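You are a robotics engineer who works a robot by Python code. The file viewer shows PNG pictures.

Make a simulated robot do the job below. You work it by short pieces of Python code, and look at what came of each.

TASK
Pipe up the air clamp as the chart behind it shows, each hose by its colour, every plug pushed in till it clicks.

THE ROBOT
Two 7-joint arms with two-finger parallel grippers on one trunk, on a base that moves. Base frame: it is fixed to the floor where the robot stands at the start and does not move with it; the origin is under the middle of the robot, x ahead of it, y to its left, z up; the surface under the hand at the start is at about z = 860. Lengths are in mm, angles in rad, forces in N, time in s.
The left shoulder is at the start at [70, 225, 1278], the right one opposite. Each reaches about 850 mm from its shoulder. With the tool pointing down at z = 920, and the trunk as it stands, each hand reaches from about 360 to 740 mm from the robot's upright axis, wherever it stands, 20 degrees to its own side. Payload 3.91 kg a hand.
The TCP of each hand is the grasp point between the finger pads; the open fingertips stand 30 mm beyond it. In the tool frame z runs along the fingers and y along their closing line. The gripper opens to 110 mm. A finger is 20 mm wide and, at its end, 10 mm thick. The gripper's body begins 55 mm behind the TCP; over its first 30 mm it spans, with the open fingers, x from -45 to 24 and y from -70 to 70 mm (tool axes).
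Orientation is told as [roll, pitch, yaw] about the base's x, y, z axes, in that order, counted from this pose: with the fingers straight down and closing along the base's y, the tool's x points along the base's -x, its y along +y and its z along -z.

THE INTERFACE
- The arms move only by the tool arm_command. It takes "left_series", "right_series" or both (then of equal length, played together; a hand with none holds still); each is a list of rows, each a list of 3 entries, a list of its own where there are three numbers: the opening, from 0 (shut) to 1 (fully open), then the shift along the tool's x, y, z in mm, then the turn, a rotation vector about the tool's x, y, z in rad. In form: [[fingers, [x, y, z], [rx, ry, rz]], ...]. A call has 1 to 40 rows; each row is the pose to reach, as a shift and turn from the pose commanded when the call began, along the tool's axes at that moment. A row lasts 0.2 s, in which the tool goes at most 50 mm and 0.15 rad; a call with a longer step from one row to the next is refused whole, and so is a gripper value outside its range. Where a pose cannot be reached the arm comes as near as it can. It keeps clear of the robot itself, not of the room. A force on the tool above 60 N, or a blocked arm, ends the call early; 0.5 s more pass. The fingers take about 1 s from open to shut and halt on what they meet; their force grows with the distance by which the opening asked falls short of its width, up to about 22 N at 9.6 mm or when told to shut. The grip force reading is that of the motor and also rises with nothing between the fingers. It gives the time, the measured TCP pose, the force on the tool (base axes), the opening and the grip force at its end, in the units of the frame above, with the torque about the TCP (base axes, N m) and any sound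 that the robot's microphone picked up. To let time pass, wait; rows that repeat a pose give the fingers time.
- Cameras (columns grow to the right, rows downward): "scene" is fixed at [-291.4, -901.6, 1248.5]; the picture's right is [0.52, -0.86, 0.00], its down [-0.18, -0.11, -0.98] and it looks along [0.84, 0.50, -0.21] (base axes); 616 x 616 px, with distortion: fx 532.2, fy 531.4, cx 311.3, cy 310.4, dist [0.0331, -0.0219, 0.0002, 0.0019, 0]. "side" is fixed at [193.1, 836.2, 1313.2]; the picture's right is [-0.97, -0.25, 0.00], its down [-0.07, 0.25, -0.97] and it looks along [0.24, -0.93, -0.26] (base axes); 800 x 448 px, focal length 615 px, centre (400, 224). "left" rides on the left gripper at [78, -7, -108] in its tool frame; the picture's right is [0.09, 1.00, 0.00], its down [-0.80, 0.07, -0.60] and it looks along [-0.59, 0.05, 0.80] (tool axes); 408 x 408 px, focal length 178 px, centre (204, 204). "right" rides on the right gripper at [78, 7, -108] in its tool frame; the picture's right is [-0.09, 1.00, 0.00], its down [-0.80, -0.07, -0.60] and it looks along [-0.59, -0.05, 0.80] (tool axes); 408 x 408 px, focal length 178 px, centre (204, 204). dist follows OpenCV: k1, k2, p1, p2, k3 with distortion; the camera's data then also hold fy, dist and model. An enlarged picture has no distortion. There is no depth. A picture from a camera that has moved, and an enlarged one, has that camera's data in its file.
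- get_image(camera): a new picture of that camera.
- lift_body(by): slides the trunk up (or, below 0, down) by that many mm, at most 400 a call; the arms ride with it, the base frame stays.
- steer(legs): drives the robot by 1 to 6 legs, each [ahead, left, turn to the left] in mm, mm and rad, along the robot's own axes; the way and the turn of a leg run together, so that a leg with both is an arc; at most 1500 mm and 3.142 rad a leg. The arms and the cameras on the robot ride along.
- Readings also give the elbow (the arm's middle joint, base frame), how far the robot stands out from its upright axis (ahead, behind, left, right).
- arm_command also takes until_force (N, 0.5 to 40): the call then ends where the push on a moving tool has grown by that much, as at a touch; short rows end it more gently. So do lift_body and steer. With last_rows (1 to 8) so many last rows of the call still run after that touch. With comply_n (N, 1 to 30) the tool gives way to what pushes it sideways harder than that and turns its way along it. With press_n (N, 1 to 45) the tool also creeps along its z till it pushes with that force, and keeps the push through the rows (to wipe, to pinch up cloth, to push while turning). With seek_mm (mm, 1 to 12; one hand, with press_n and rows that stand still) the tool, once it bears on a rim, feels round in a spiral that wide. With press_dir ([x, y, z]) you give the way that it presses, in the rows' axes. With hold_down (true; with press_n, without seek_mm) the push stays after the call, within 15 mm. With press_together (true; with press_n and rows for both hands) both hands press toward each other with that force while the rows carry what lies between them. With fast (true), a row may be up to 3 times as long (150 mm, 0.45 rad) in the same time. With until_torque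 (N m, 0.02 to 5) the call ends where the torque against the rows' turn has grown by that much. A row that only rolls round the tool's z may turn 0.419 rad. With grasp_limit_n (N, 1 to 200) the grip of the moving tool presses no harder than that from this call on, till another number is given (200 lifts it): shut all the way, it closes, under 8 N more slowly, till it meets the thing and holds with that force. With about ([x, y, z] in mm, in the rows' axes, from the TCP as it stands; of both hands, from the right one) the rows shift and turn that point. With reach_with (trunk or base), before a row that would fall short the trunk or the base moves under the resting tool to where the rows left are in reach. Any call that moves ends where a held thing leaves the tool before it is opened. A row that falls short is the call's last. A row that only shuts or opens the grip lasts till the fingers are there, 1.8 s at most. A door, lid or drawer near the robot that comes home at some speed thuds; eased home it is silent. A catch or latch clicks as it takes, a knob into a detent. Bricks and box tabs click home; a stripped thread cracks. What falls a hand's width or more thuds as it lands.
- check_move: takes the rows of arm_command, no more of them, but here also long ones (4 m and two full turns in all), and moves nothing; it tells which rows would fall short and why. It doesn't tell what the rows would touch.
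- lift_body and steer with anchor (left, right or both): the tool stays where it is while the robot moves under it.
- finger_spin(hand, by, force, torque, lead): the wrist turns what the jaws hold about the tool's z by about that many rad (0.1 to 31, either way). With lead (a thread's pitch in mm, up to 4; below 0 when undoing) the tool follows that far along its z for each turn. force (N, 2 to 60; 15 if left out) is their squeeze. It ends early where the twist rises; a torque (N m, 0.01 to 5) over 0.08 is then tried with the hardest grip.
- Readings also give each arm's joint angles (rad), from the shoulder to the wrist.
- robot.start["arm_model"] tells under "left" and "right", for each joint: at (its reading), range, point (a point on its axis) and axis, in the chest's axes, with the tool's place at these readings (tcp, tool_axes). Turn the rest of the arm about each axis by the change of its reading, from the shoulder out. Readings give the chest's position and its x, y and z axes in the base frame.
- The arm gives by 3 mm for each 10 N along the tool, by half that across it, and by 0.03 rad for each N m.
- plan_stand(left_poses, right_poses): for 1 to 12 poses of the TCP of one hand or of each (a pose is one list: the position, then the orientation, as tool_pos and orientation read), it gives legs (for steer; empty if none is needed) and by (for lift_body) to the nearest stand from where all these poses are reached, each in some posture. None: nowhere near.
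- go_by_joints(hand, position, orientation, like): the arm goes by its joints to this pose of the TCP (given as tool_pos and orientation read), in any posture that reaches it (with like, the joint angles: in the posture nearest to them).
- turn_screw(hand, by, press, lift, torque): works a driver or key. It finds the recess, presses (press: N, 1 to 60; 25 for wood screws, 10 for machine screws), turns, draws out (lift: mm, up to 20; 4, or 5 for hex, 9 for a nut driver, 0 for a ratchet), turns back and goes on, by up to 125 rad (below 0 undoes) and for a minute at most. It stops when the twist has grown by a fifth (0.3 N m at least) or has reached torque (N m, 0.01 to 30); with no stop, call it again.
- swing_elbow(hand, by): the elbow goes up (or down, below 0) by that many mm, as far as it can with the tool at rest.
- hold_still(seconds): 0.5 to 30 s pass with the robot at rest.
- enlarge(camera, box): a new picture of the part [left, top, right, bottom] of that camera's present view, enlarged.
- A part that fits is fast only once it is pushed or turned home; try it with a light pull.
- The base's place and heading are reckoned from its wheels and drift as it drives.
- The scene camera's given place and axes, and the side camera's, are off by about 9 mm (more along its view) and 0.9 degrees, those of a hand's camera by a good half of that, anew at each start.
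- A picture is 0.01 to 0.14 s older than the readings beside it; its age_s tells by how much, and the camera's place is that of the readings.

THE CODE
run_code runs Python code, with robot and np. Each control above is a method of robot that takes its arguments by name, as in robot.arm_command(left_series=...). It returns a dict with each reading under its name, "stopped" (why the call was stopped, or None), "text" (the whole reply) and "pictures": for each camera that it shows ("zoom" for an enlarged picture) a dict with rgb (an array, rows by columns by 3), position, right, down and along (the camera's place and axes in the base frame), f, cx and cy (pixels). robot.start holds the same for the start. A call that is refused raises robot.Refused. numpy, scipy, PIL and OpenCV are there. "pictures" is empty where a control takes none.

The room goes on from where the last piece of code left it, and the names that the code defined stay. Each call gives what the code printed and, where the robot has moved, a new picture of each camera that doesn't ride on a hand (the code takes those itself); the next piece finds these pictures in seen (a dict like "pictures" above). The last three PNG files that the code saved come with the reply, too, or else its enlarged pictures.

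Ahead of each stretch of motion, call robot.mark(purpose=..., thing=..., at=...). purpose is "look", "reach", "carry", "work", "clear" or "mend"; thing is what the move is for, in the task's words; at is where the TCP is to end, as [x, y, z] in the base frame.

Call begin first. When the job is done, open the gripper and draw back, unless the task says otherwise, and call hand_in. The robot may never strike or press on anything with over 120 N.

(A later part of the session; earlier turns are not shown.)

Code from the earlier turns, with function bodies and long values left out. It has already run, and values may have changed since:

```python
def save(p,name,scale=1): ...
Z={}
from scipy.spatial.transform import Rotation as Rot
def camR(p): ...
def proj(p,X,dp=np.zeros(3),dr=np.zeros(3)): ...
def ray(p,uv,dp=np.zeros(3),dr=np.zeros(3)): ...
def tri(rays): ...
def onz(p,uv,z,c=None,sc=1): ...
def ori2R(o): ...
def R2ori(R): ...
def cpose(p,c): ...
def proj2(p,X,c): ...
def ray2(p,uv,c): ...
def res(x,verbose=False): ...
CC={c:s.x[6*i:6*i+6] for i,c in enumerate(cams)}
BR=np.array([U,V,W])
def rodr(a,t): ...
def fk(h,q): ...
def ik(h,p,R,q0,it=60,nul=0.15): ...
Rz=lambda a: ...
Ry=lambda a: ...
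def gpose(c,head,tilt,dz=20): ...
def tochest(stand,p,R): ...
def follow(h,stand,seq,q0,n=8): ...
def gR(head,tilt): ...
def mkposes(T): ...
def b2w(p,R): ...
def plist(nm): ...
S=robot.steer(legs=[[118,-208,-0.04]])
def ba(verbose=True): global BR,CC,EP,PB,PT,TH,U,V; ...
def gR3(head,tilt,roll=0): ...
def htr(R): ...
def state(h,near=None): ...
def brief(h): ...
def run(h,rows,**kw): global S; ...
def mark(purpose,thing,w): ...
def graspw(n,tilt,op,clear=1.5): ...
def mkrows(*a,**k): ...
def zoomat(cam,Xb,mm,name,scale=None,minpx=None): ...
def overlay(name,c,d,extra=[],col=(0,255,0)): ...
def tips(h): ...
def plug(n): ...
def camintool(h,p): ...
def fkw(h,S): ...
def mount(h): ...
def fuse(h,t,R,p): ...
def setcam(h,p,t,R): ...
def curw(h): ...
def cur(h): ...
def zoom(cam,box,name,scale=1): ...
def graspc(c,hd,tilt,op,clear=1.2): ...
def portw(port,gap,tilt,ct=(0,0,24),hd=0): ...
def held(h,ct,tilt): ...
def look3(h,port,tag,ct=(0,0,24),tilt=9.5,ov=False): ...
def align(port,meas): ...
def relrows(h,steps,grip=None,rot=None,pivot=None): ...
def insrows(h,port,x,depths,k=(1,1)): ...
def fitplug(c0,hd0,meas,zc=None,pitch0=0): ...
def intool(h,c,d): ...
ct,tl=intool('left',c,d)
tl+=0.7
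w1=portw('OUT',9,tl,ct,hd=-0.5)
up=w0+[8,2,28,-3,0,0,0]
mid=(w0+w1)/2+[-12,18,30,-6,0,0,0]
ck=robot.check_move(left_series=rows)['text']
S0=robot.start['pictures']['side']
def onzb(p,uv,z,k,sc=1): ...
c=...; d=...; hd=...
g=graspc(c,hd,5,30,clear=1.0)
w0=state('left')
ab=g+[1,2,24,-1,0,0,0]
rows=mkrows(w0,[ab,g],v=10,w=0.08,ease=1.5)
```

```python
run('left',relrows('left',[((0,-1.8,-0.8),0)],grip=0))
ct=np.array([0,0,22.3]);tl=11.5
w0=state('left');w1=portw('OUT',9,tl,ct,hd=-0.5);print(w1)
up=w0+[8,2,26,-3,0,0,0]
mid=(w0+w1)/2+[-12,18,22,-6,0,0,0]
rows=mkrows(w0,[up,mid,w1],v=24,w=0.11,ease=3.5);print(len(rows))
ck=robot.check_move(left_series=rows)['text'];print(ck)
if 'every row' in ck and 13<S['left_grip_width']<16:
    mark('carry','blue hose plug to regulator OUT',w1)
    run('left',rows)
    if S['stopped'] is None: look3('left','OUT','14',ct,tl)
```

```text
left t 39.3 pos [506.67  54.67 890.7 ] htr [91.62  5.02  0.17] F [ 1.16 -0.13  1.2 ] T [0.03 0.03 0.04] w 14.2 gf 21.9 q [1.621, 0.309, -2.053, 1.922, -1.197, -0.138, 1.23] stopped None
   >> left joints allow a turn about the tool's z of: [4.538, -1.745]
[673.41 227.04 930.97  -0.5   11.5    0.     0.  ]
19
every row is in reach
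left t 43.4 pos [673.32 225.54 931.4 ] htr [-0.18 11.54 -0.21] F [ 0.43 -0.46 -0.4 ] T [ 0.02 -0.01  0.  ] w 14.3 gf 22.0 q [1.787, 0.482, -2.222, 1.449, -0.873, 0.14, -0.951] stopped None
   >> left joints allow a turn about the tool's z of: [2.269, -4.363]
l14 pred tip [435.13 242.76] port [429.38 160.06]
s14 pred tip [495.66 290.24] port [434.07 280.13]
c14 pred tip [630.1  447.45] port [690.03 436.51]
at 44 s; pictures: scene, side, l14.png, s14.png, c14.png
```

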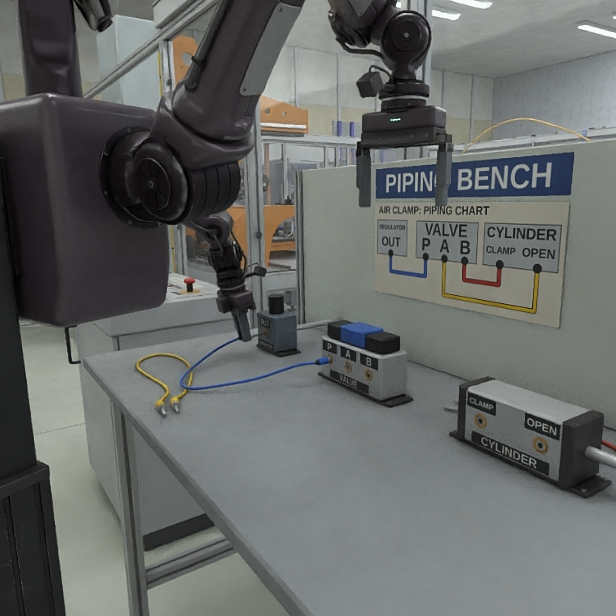

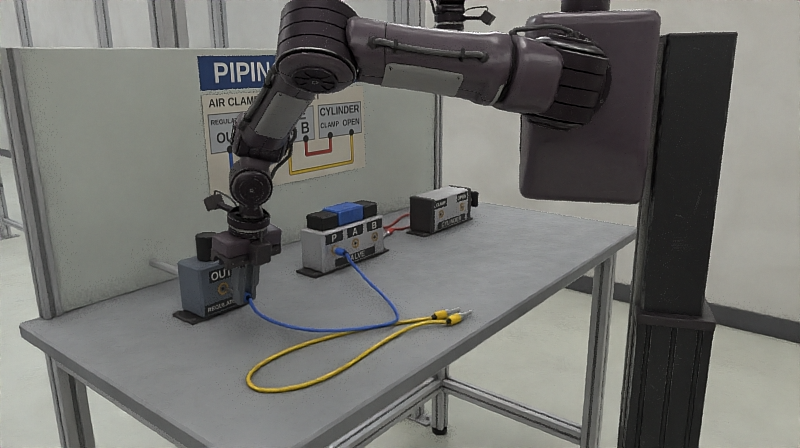

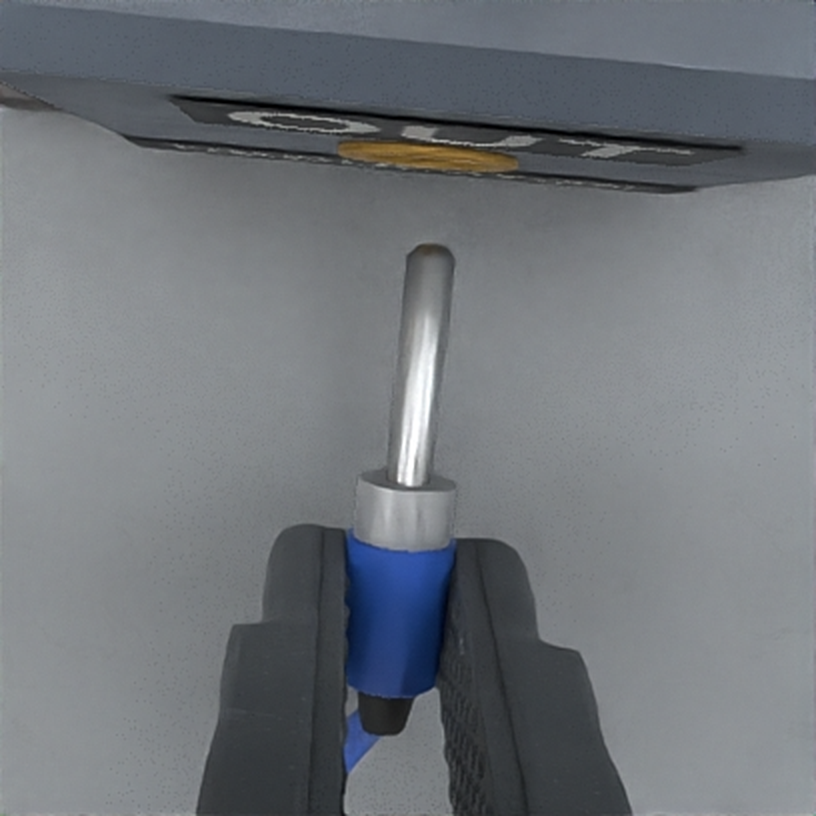

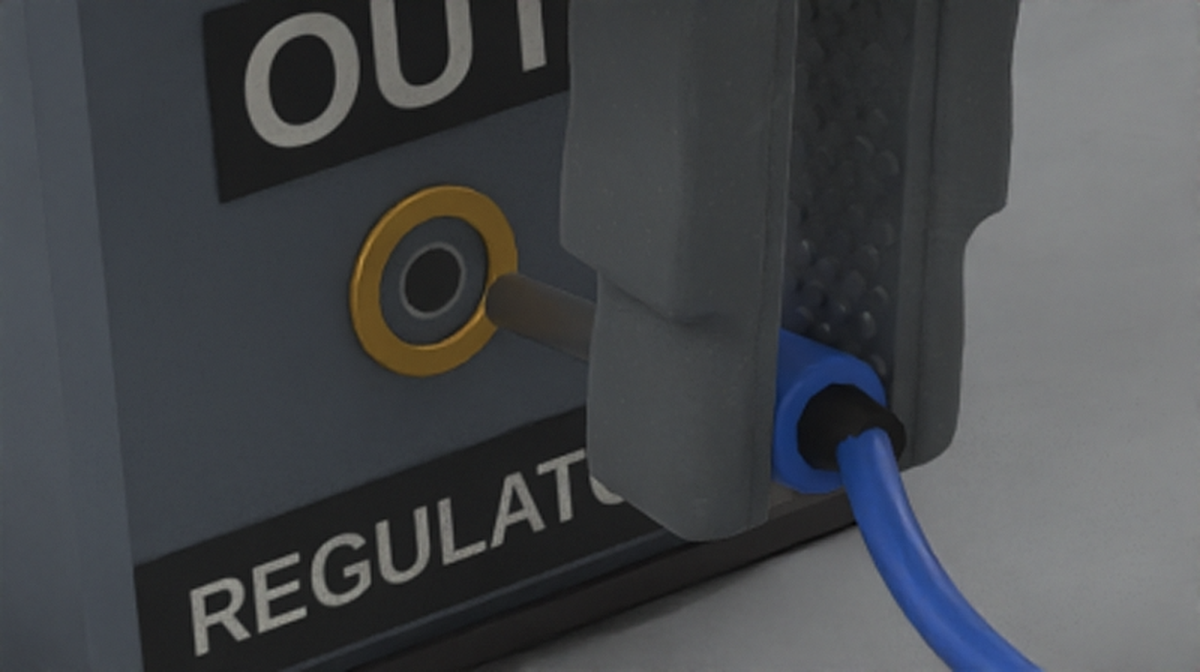

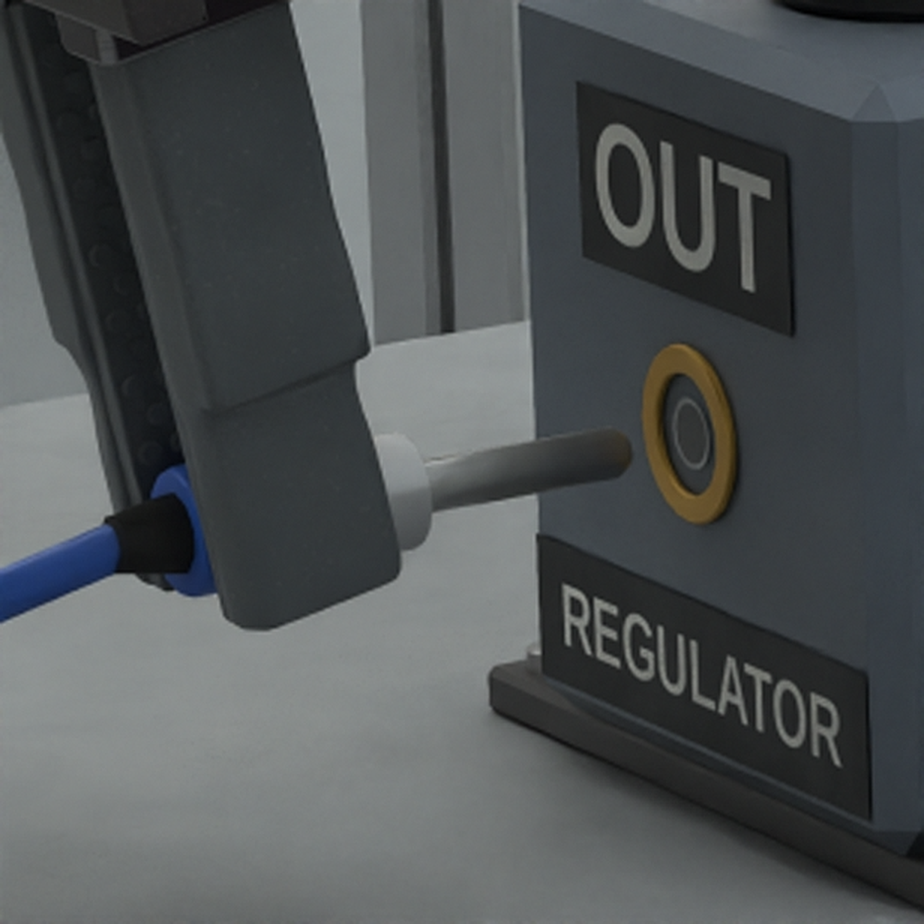

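```python
x=align('OUT',{'l14':dict(port=(428,158),tip=(432,243),line=[(409,480)],back=(383,733)),'s14':dict(port=(435,281),tip=(494,298),line=[(590,331)],back=(882,433)),'c14':dict(port=(688,434),tip=(630,450),line=[(435,484)],back=(113,543))})
def insert(h,port,x,what,depth=41,k=(0.8,1)):
    w=state(h);w[0]+=30-x[0]
    mark('work',what,w)
    run(h,insrows(h,port,x,[-2,0,2.5,5.5,9],k=k),until_force=6)
    if S['stopped'] is not None: return False
    ds=list(np.arange(4,depth-9-6,3.5))+[depth-9-4.5,depth-9-2.5,depth-9-1,depth-9]
    run(h,relrows(h,[((d_,0,0.02*d_),0) for d_ in ds]),until_force=26)
    return 'heard' in S['text']
if np.abs(x[1:3]).max()<4:
    ok=insert('left','OUT',x,'blue hose plug into regulator OUT');print(ok)
zoomat('scene',PB['OUT']-[20,0,0],110,'c15');overlay('c15',PB['OUT']-[20,0,0],[1,0,0])
zoomat('side',PB['OUT']-[20,0,0],90,'s15');overlay('s15',PB['OUT']-[20,0,0],[1,0,0])
```

```text
tip-port [-9.03 -1.53 -0.28] yaw,pitch [ 0.45 -0.32] res [-0.2   0.5   0.77  0.35 -0.06  0.39 -0.22 -0.83 -0.44  0.17  0.09 -0.36 -0.87 -0.13 -0.11  0.16 -0.06]
left t 45.4 pos [691.24 227.85 931.08] htr [-0.89 12.1  -0.07] F [-0.42 -0.52 -0.7 ] T [-0.    0.05  0.05] w 14.3 gf 22.4 q [1.77, 0.438, -2.218, 1.368, -0.864, 0.169, -0.981] stopped None
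   >> left joints allow a turn about the tool's z of: [2.094, -4.363]
left t 47.8 pos [714.28 228.   930.96] htr [-0.83 10.78 -0.17] F [-17.98  -1.06   1.6 ] T [-0.03  0.39  0.05] w 14.3 gf 22.0 q [1.71, 0.353, -2.169, 1.187, -0.923, 0.232, -1.047] stopped None
   >> left joints allow a turn about the tool's z of: [2.094, -4.538]
   >> heard: snap
True
at 48 s; pictures: scene, side, c15.png, s15.png
```

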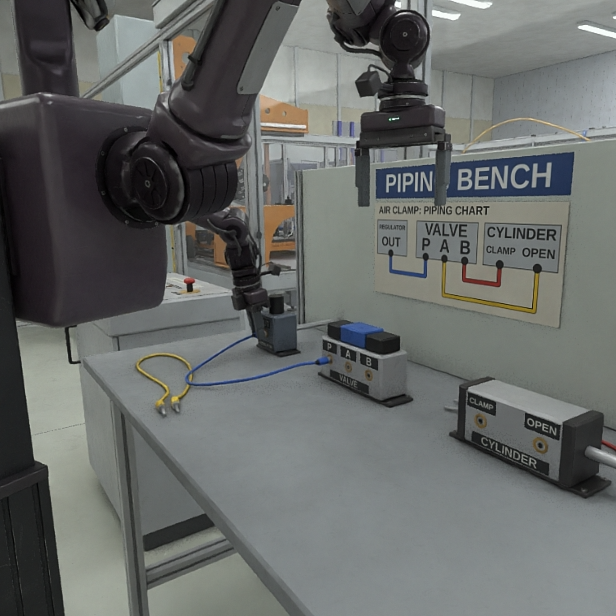

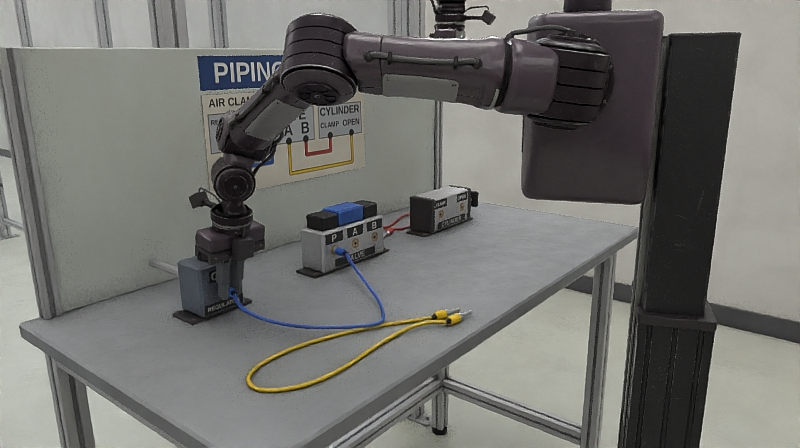

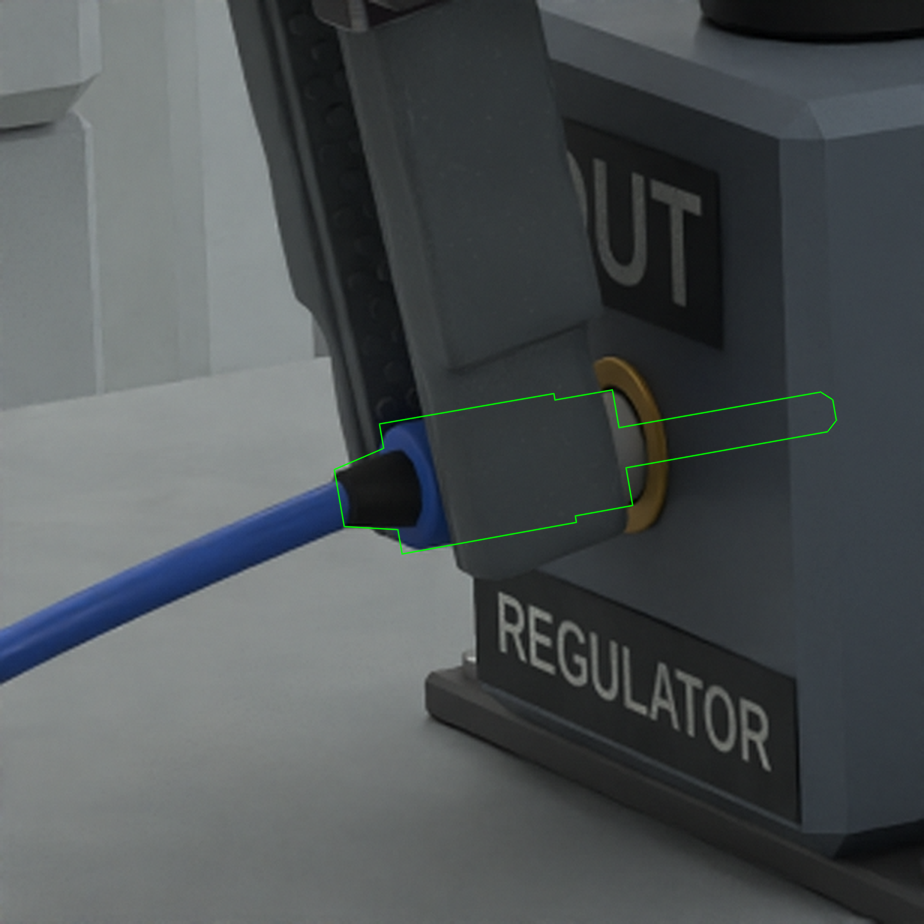

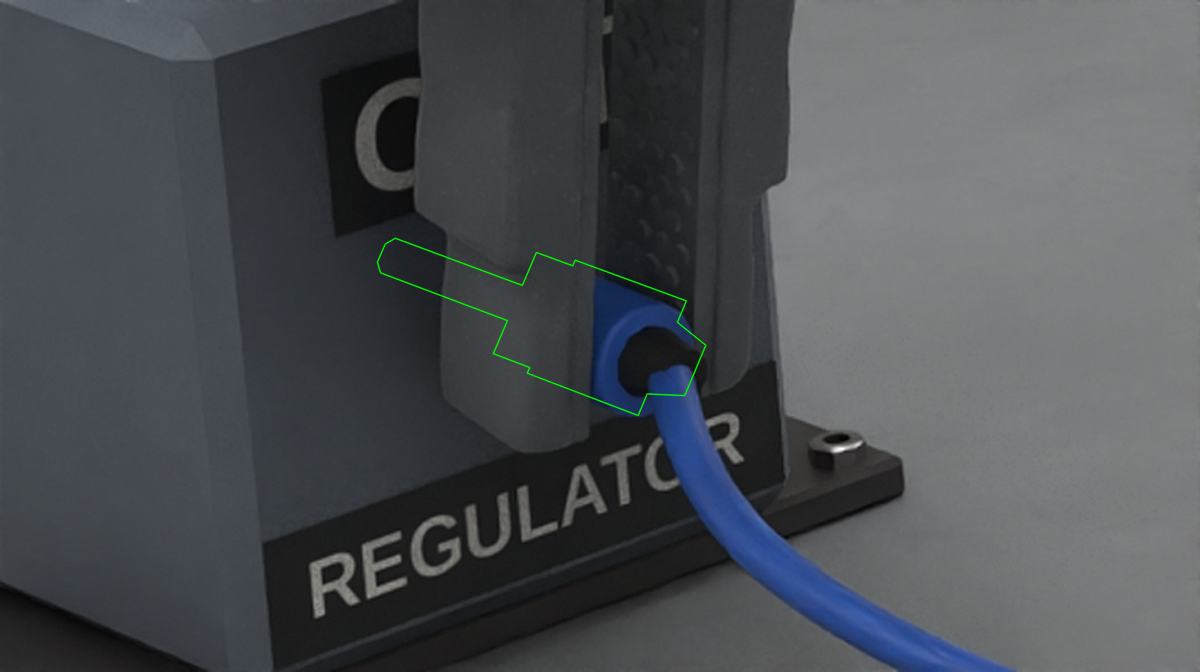

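```python
def pull(h,what,N=6):
    F=(BR@np.array(S[h+'_contact_force']))[0];dd=(N-F)/2.0
    w=state(h);mark('work',what,w)
    run(h,relrows(h,[((-dd*k,0,0),0) for k in [0.3,0.62,0.87,1]]))
    F=(BR@np.array(S[h+'_contact_force']))[0];mv=state(h)[0]-w[0];print('pull',F,'moved',mv);return F>2.5 and mv>-3
def release(h,what,op=28):
    mark('clear',what,state(h));run(h,[[op/110,[0,0,0],[0,0,0]]])
if pull('left','light pull on blue plug in OUT'):
    release('left','blue plug in OUT')
    w0=state('left');park=np.array([560,320,1090,0,10,0,28])
    rows=mkrows(w0,[w0+[-8,0,32,0,0,0,0],park],v=38)
    ck=robot.check_move(left_series=rows)['text'];print(ck)
    if 'every row' in ck:
        mark('clear','blue plug in OUT',park);run('left',rows)
zoomat('scene',PB['OUT']-[20,0,0],110,'c16')
def chestpose(w):
    A=np.array(S['chest axes']).T;A=Rot.from_matrix(A).as_matrix()
    return A.T@(BR.T@w[:3]-S['chest position']),A.T@BR.T@gR3(*w[3:6])
c,d=plug('r1');g=graspc(c,105.8,2,28);print(g)
for w in [g,g+[0,0,35,0,0,0,0],g+[0,0,150,0,0,0,0],g+[-130,0,200,0,0,0,0]]:
    print(ik('right',*chestpose(w),[1.6,.9,-2.2,1.1,-1.0,0.3,-2.8])[:3])
w0=state('right',-158)
rows=mkrows(w0,[g+[-10,10,130,-5,0,0,0],g+[0,0,35,0,0,0,0]],w=0.148,ease=1.5);print(len(rows))
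print(robot.check_move(right_series=rows)['text'])
```

```text
left t 48.7 pos [714.64 227.3  930.86] htr [-0.83 12.02 -0.08] F [ 4.48  1.27 -0.4 ] T [-0.    0.1   0.11] w 14.5 gf 21.9 q [1.719, 0.391, -2.162, 1.248, -0.908, 0.188, -1.033] stopped None
   >> left joints allow a turn about the tool's z of: [2.094, -4.538]
pull 4.47566291624454 moved 0.3533316070561341
left t 50.4 pos [712.9  227.8  931.39] htr [-0.71 12.07 -0.09] F [ 0.   0.  -0.3] T [-0.02  0.    0.  ] w 28.1 gf 0.2 q [1.719, 0.391, -2.162, 1.248, -0.908, 0.188, -1.033] stopped None
   >> left joints allow a turn about the tool's z of: [2.094, -4.538]
every row is in reach
left t 53.4 pos [ 559.25  320.72 1090.34] htr [ 0.19  9.92 -0.27] F [ 0.26 -0.32 -0.6 ] T [ 0.01  0.04 -0.03] w 28.1 gf 0.2 q [2.199, 0.969, -2.161, 1.782, -1.276, 0.26, -1.169] stopped None
   >> left joints allow a turn about the tool's z of: [1.92, -4.189]
[ 831.41 -354.09  891.23  105.8     2.      0.     28.  ]
(array([ 1.59,  0.98, -2.05,  1.22, -1.12,  0.2 , -2.76]), np.float64(2.3504825669010537e-13), np.float64(0.24416553210197156))
(array([ 1.68,  1.01, -2.06,  1.27, -1.19,  0.2 , -2.75]), np.float64(3.577235068773405e-13), np.float64(0.24785981461123985))
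(array([ 2.03,  1.02, -2.2 ,  1.35, -1.39,  0.31, -2.75]), np.float64(2.668368645623823e-13), np.float64(0.07890032566706662))
(array([ 2.28,  1.38, -2.08,  1.95, -1.47,  0.22, -2.5 ]), np.float64(121.05458219279816), np.float64(0.0))
35
every row is in reach
at 53 s; pictures: scene, side, c16.png
```

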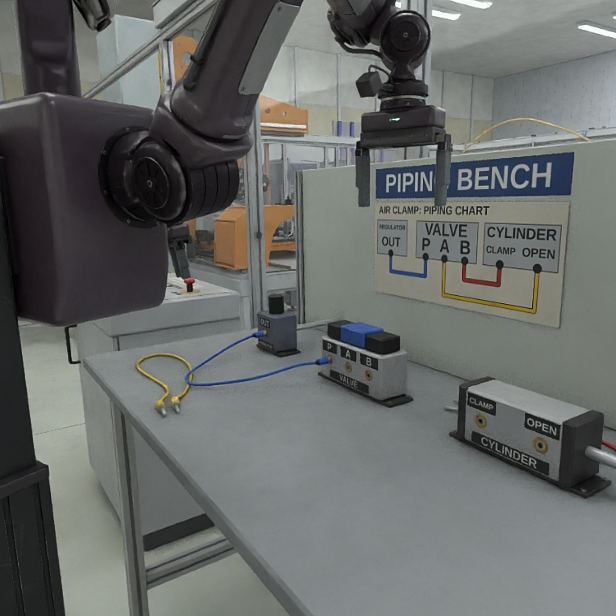

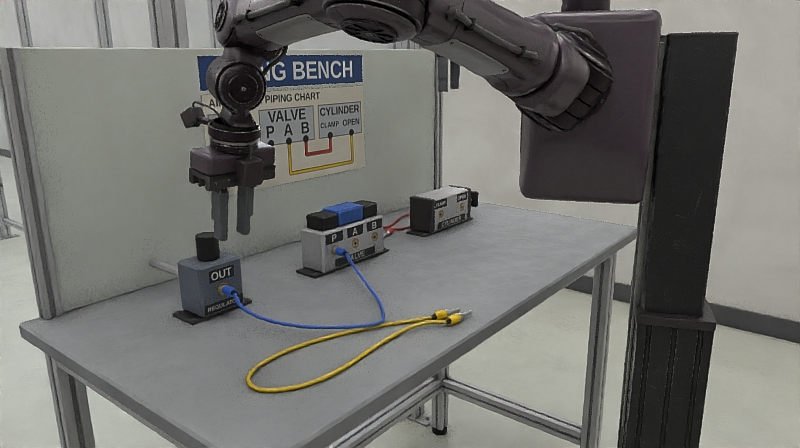

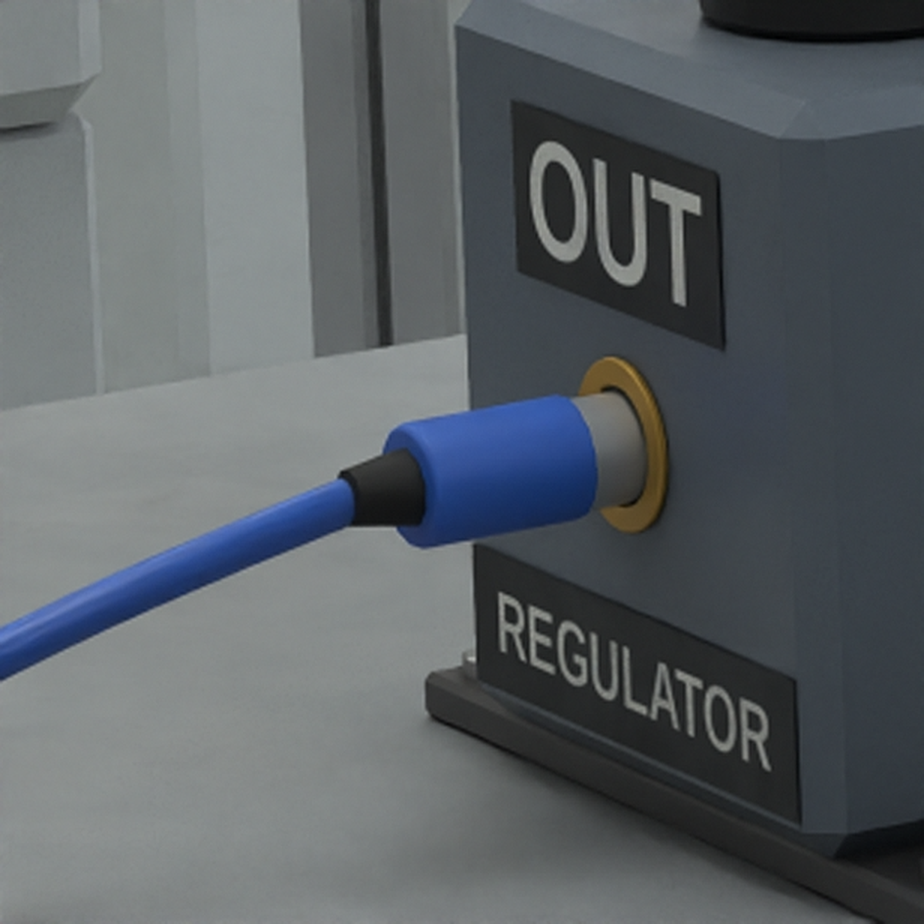

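```python
def chain(h,ws,near):
    w0=state(h,near);Rr=gR3(*w0[3:6]);rows=[];prev=np.zeros(3);last=w0;idx=[]
    for w in ws:
        n=int(np.ceil(max(abs(w[3]-last[3])/80,1)))
        for k in range(1,n+1):
            x=last+(np.array(w)-last)*k/n
            rv=Rot.from_matrix(Rr.T@gR3(*x[3:6])).as_rotvec();nn=np.linalg.norm(rv)
            if nn>0.3:
                alt=rv*(nn-2*np.pi)/nn
                if np.linalg.norm(alt-prev)<np.linalg.norm(rv-prev): rv=alt
            prev=rv;rows.append([0.3,[float(k) for k in Rr.T@(x[:3]-w0[:3])],[float(k) for k in rv]])
        last=np.array(w);idx.append(len(rows))
    print(idx,robot.check_move(**{h+'_series':rows})['text'])
g1=g;g2=graspc(plug('r2')[0],110,4,28)
zup=lambda w,z:w+[0,0,z,0,0,0,0]
gy2=graspc([386,5],-98,8,28)
chain('right',[zup(g1,130),g1,zup(g1,50),portw('B',9,8),portw('B',-41,8),zup(portw('B',-20,8),50),zup(g2,60),g2,np.array([600,-400,1050,30,15,0,0]),portw('CLAMP',9,9),portw('CLAMP',-41,9),zup(gy2,60),gy2,portw('OPEN',9,9),portw('OPEN',-41,9)],-158)
print('cyl corner',onzb(Z['l1_red'],(108,316),864,'l',2),onzb(Z['r1_red'],(118,343),864,'r',2),onzb(Z['r1_red'],(72,476),958,'r',2))
print(BR@tri([ray2(Z['r1_red'],np.array((72,474))/2,CC['r']),ray2(Z['s_cyl'],(287,155),CC['s'])]))
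R=gR3(*g1[3:6]);print([g1[:3]+R@np.array(q) for q in [(-24,-58,-55),(-24,58,-55),(-45,-24,-55),(24,-58,-55)]])
```

```text
[4, 5, 6, 8, 9, 10, 12, 13, 14, 15, 16, 18, 19, 21, 22] right hand would fall short: row 13 (row 13: joint 1, 2 at its end (1 is at the shoulder); short by 23.0 mm and 0.0 rad; another posture of the arm reaches the last pose; with reach_with the robot looks for a place from which the rows are in reach)
cyl corner [ 806.92 -408.38  864.  ] [ 803.77 -405.51  864.  ] [ 803.17 -405.71  958.  ]
[ 805.74 -406.22  951.81]
[array([ 782.65, -394.81,  945.36]), array([ 894.27, -363.23,  945.36]), array([ 821.08, -405.75,  944.63]), array([ 769.59, -348.65,  947.03])]
at 53 s; pictures: scene, side
```

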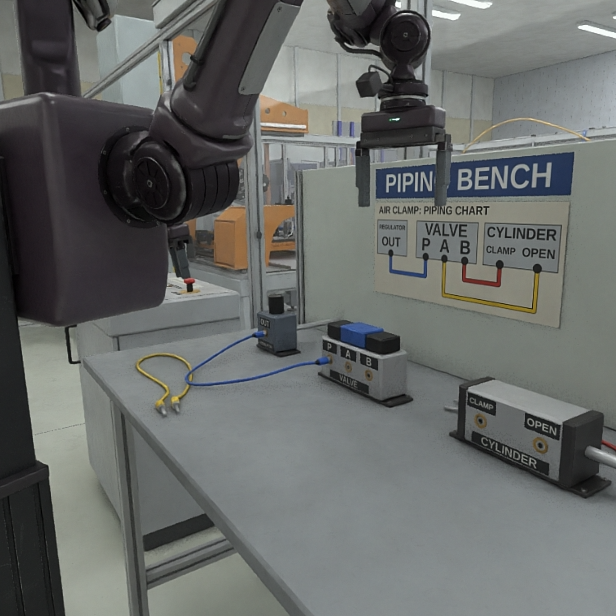

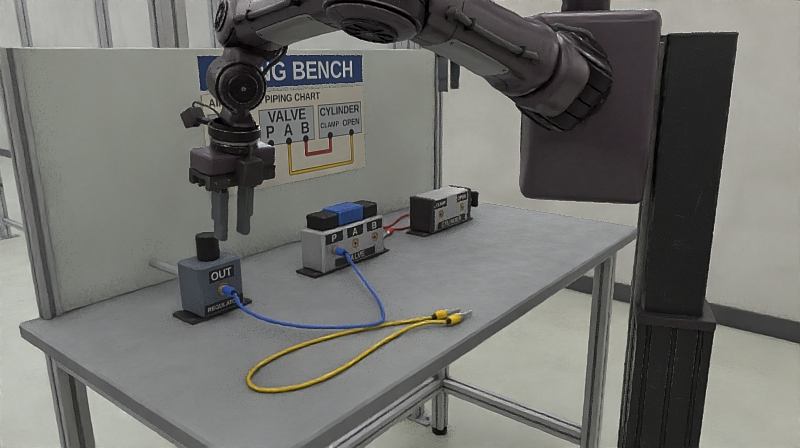

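```python
q0=np.array(S['right_joint angles']);A=np.array(S['chest axes']).T
def jpath(h,q0,q1,n=11):
    for s_ in np.linspace(0,1,n):
        t,R,ps,_=fk(h,q0+(q1-q0)*s_);f=lambda x:BR@(A@x+S['chest position'])
        print(round(s_,1),'tcp',f(t).round(),'z',BR@A@R[:,2],'wrist',f(ps[5]).round(),'elbow',f(ps[3]).round(),'cam',f(t+R@[100,0,-120]).round())
for w in [g1+[-20,15,150,0,0,0,0],g1+[-60,20,170,0,0,10,0]]:
    q1,e,mg,_=ik('right',*chestpose(w),[2.0,1.1,-2.2,1.3,-1.3,0.3,-2.7]);print(w,q1,e,mg)
    jpath('right',q0,q1)
```

```text
[ 811.41 -339.09 1041.23  105.8     2.      0.     28.  ] [ 2.03  1.06 -2.16  1.46 -1.4   0.27 -2.67] 2.284120870449164e-13 0.06350370630660129
0.0 tcp [ 650. -358. 1266.] z [ 0.  0. -1.] wrist [ 650. -358. 1456.] elbow [ 393. -512. 1505.] cam [ 557. -395. 1386.]
0.1 tcp [ 664. -405. 1254.] z [ 0.05  0.15 -0.99] wrist [ 655. -434. 1441.] elbow [ 377. -553. 1468.] cam [ 582. -487. 1359.]
0.2 tcp [ 675. -437. 1224.] z [ 0.07  0.28 -0.96] wrist [ 662. -491. 1406.] elbow [ 373. -584. 1424.] cam [ 618. -554. 1311.]
0.3 tcp [ 686. -450. 1183.] z [ 0.07  0.39 -0.92] wrist [ 673. -524. 1357.] elbow [ 380. -603. 1378.] cam [ 667. -588. 1253.]
0.4 tcp [ 699. -441. 1138.] z [ 0.04  0.47 -0.88] wrist [ 691. -531. 1305.] elbow [ 399. -612. 1336.] cam [ 726. -582. 1200.]
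0.5 tcp [ 713. -417. 1097.] z [-0.01  0.51 -0.86] wrist [ 714. -515. 1260.] elbow [ 427. -609. 1303.] cam [ 785. -539. 1163.]
0.6 tcp [ 727. -385. 1063.] z [-0.06  0.51 -0.86] wrist [ 739. -482. 1226.] elbow [ 461. -597. 1282.] cam [ 830. -468. 1146.]
0.7 tcp [ 741. -354. 1038.] z [-0.11  0.46 -0.88] wrist [ 762. -441. 1206.] elbow [ 497. -578. 1276.] cam [ 851. -383. 1146.]
0.8 tcp [ 758. -332. 1025.] z [-0.12  0.36 -0.92] wrist [ 781. -401. 1200.] elbow [ 530. -555. 1284.] cam [ 843. -306. 1153.]
0.9 tcp [ 781. -326. 1024.] z [-0.09  0.22 -0.97] wrist [ 798. -367. 1209.] elbow [ 556. -528. 1307.] cam [ 816. -257. 1160.]
1.0 tcp [ 811. -339. 1041.] z [-0.01  0.03 -1.  ] wrist [ 813. -345. 1231.] elbow [ 572. -501. 1341.] cam [ 785. -247. 1165.]
[ 771.41 -334.09 1061.23  105.8     2.     10.     28.  ] [ 2.19  0.95 -2.37  1.5  -1.47  0.48 -2.64] 3.223091824644392 0.0
0.0 tcp [ 650. -358. 1266.] z [ 0.  0. -1.] wrist [ 650. -358. 1456.] elbow [ 393. -512. 1505.] cam [ 557. -395. 1386.]
0.1 tcp [ 659. -405. 1250.] z [ 0.02  0.17 -0.98] wrist [ 655. -438. 1437.] elbow [ 377. -556. 1464.] cam [ 579. -488. 1356.]
0.2 tcp [ 665. -432. 1216.] z [ 0.02  0.33 -0.94] wrist [ 661. -495. 1395.] elbow [ 373. -588. 1416.] cam [ 612. -553. 1299.]
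0.3 tcp [ 672. -435. 1172.] z [-0.01  0.46 -0.89] wrist [ 674. -523. 1341.] elbow [ 384. -606. 1367.] cam [ 660. -578. 1233.]
0.4 tcp [ 681. -416. 1128.] z [-0.06  0.55 -0.83] wrist [ 693. -521. 1286.] elbow [ 407. -612. 1324.] cam [ 719. -560. 1173.]
0.5 tcp [ 690. -382. 1090.] z [-0.14  0.59 -0.79] wrist [ 717. -494. 1241.] elbow [ 440. -605. 1293.] cam [ 776. -504. 1134.]
0.6 tcp [ 698. -344. 1061.] z [-0.23  0.57 -0.79] wrist [ 741. -453. 1211.] elbow [ 478. -589. 1277.] cam [ 818. -423. 1121.]
0.7 tcp [ 706. -313. 1042.] z [-0.29  0.5  -0.82] wrist [ 761. -407. 1197.] elbow [ 516. -566. 1279.] cam [ 833. -337. 1129.]
0.8 tcp [ 719. -298. 1032.] z [-0.31  0.37 -0.88] wrist [ 778. -368. 1199.] elbow [ 548. -538. 1298.] cam [ 822. -267. 1146.]
0.9 tcp [ 741. -304. 1036.] z [-0.27  0.19 -0.94] wrist [ 792. -341. 1216.] elbow [ 569. -510. 1331.] cam [ 794. -231. 1163.]
1.0 tcp [ 772. -333. 1061.] z [-0.17 -0.01 -0.98] wrist [ 805. -331. 1248.] elbow [ 575. -482. 1375.] cam [ 766. -236. 1183.]
at 53 s; pictures: none, as the robot has not moved
```

```python
w=g1+[-20,15,150,0,0,0,0]
q1,e,mg,_=ik('right',*chestpose(w),[2.0,1.1,-2.2,1.3,-1.3,0.3,-2.7])
pre=g1+[0,2,34,0,0,0,0]
mark('reach','red hose plug',pre)
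S=robot.go_by_joints(hand='right',position=[float(k) for k in BR.T@w[:3]],orientation=[float(k) for k in R2ori(BR.T@gR3(*w[3:6]))],like=[float(k) for k in q1])
brief('right')
if S['stopped'] is None:
    rows=mkrows(state('right'),[pre],v=25,ease=2)
    for r in rows: r[0]=28/110
    ck=robot.check_move(right_series=rows)['text'];print(ck,len(rows))
    if 'every row' in ck: run('right',rows);print(pre)
c,d=plug('r1')
zoomat('right',c+d*5,170,'r17');overlay('r17',c,d,tips('right'));overlay('r17',*plug('r2'),[PB['cs_bl'],PB['cs_fl']])
zoomat('side',c+[0,0,50],170,'s17');overlay('s17',c,d,tips('right'))
zoomat('scene',c+[0,0,50],220,'c17');overlay('c17',c,d,tips('right'))
```

```text
right t 59.7 pos [ 811.23 -338.76 1040.62] htr [105.68   2.04   0.26] F [ 0.36 -0.06 -0.2 ] T [0.03 0.   0.01] w 110.2 gf 0.1 q [2.012, 1.075, -2.101, 1.475, -1.44, 0.25, -2.672] stopped None
every row is in reach 7
right t 61.7 pos [ 831.59 -351.01  925.22] htr [105.65   2.08  -0.  ] F [-0.5  -0.34  1.  ] T [-0.01 -0.    0.02] w 27.5 gf 0.0 q [1.782, 0.997, -2.213, 1.319, -1.124, 0.253, -2.693] stopped None
   >> right joints allow a turn about the tool's z of: [5.934, -0.349]
[ 831.41 -352.09  925.23  105.8     2.      0.     28.  ]
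at 62 s; pictures: scene, side, r17.png, s17.png, c17.png
```

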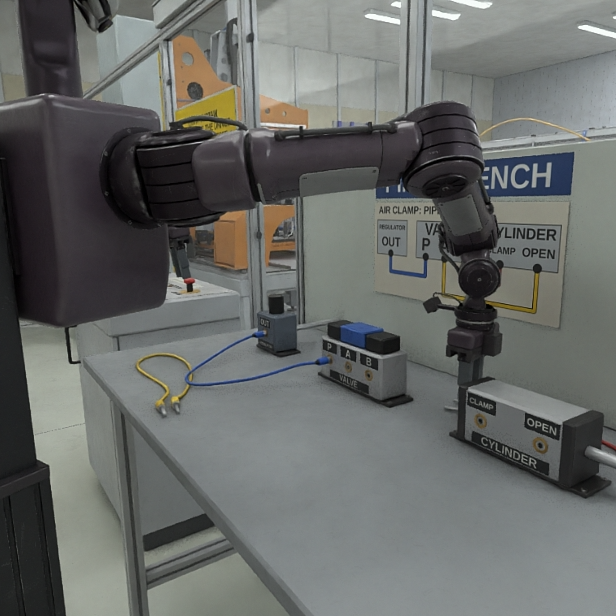

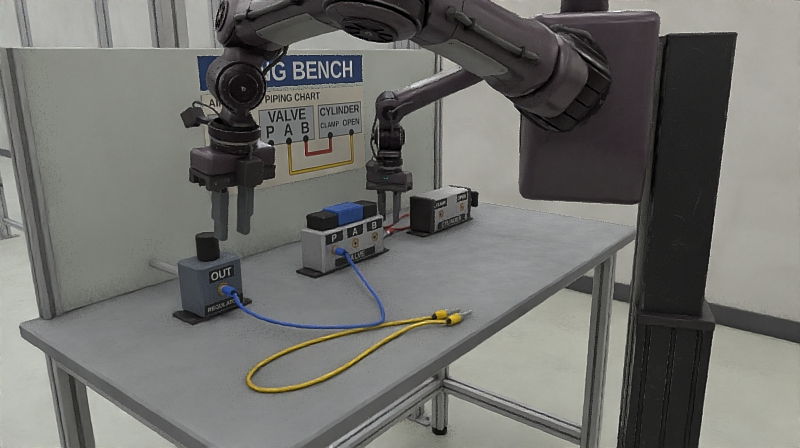

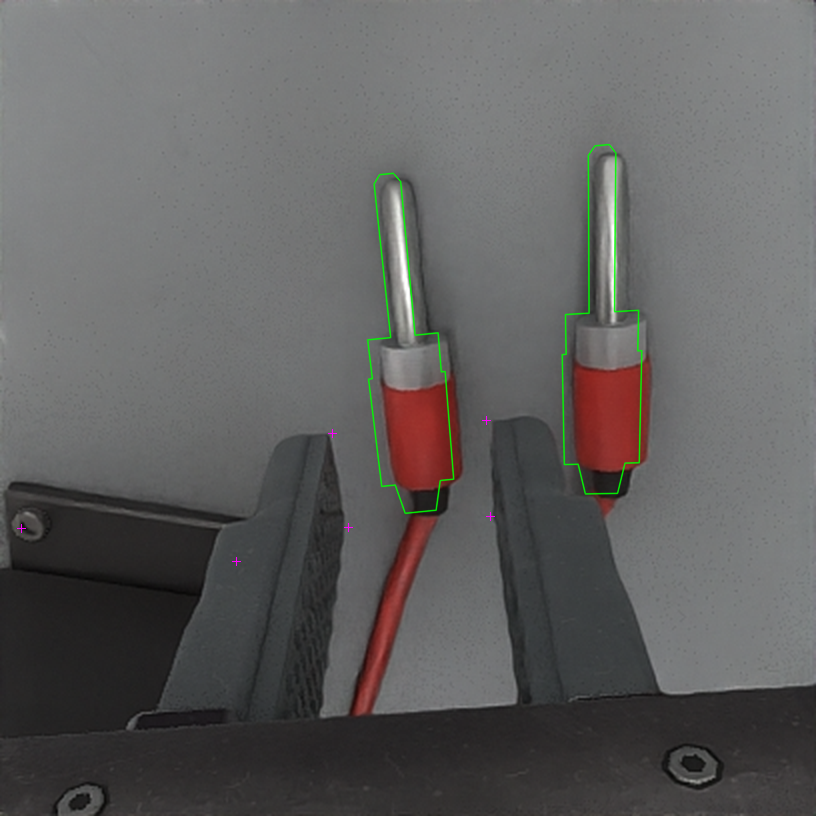

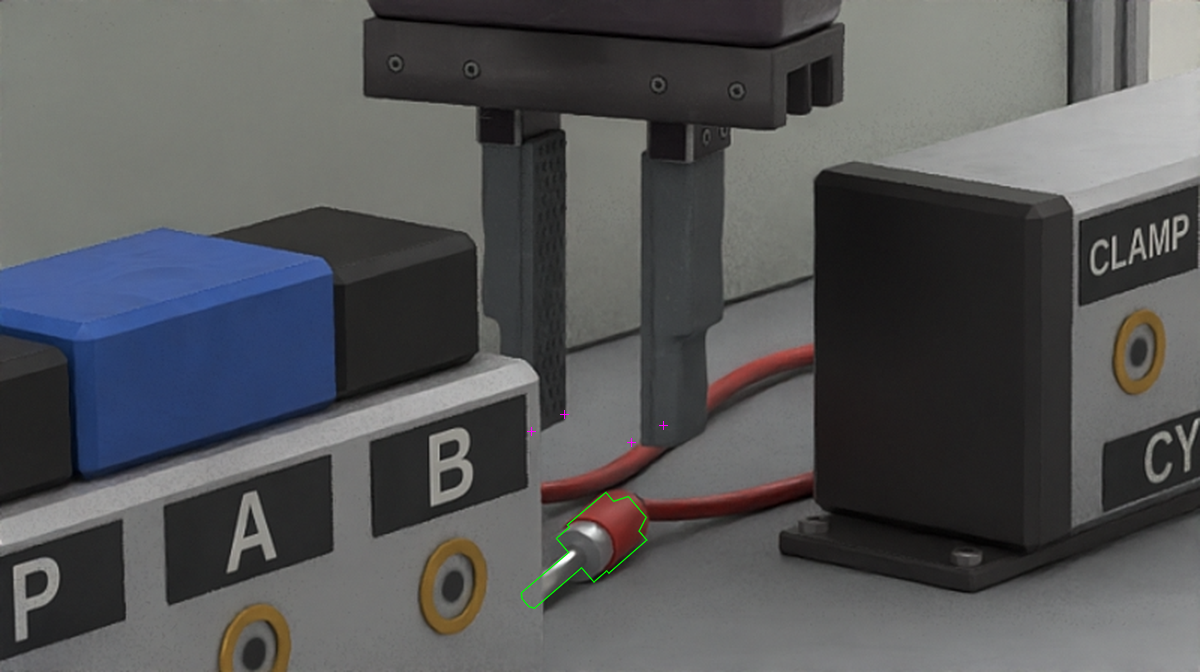

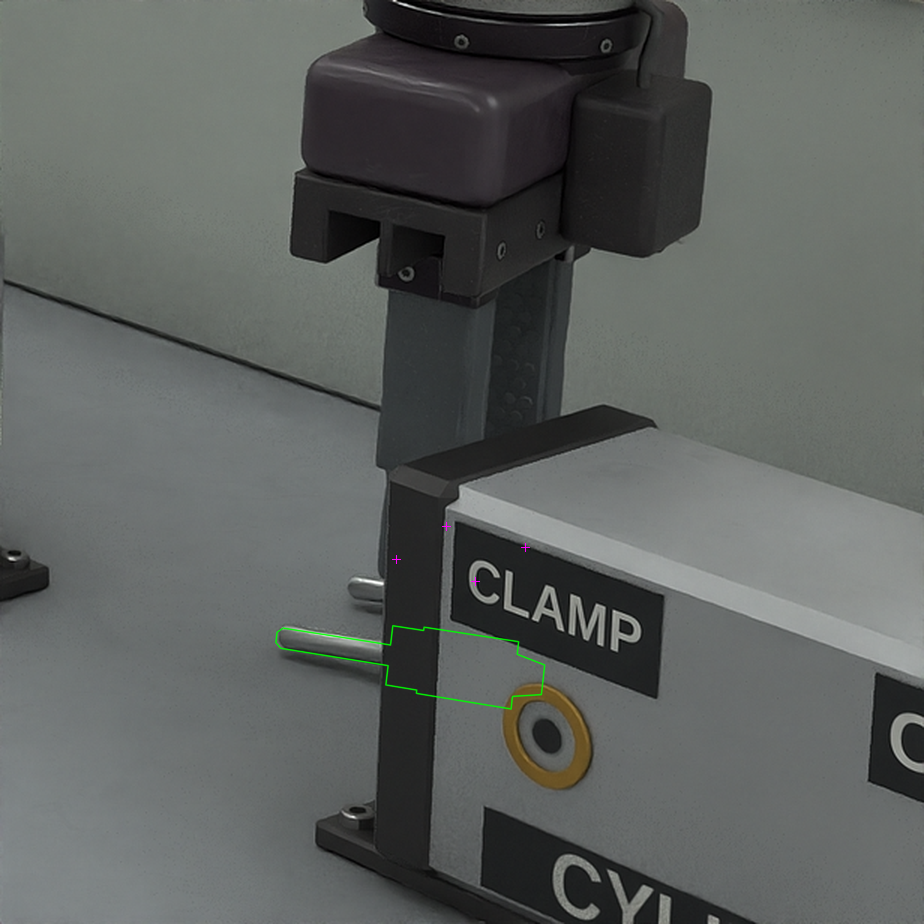

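```python
c,d,hd,pt=fitplug(c,106,{'r17':dict(tip=(395,179),base=(412,341),back=(430,514)),'c17':dict(tip=(277,637)),'s_red':dict(back=(350,271),base=(276,321))} if Z['s_red'].setdefault('sc',1) else None,zc=869,pitch0=-5)
g=graspc(c,hd,2.5,28,clear=0.8);print(g)
mark('reach','red hose plug',g)
run('right',mkrows(state('right'),[g],v=12,ease=1.5),until_force=5)
if S['stopped'] is None:
    run('right',[[0,[0,0,0],[0,0,0]]])
zoomat('right',c+d*12,110,'r18');overlay('r18',c,d)
zoomat('side',c+[0,0,30],120,'s18');
zoomat('scene',c+d*30+[0,0,10],140,'c18');overlay('c18',c,d)
```

```text
centre [ 832.84 -353.43  867.1 ] head,pitch [105.93  -2.29] res [-0.72  0.52  0.37  0.49 -0.46 -0.03 -1.19 -0.99  0.    3.47  1.4   0.64  1.51 -1.51  1.08 -2.72  0.59]
[ 833.12 -354.4   890.91  105.93    2.5     0.     28.  ]
right t 63.6 pos [ 833.32 -357.32  890.65] htr [106.23   2.56  -0.24] F [-0.16 -0.62  0.3 ] T [ 0.01 -0.02  0.04] w 27.5 gf 0.1 q [1.693, 0.976, -2.217, 1.265, -1.04, 0.26, -2.71] stopped None
   >> right joints allow a turn about the tool's z of: [5.934, -0.349]
right t 64.3 pos [ 833.68 -356.24  891.5 ] htr [106.17   2.58  -0.14] F [-0.43  0.46 -0.8 ] T [ 0.01  0.04 -0.01] w 14.2 gf 22.3 q [1.693, 0.974, -2.217, 1.265, -1.042, 0.26, -2.709] stopped None
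   >> right joints allow a turn about the tool's z of: [5.934, -0.349]
at 66 s; pictures: scene, side, r18.png, s18.png, c18.png
```

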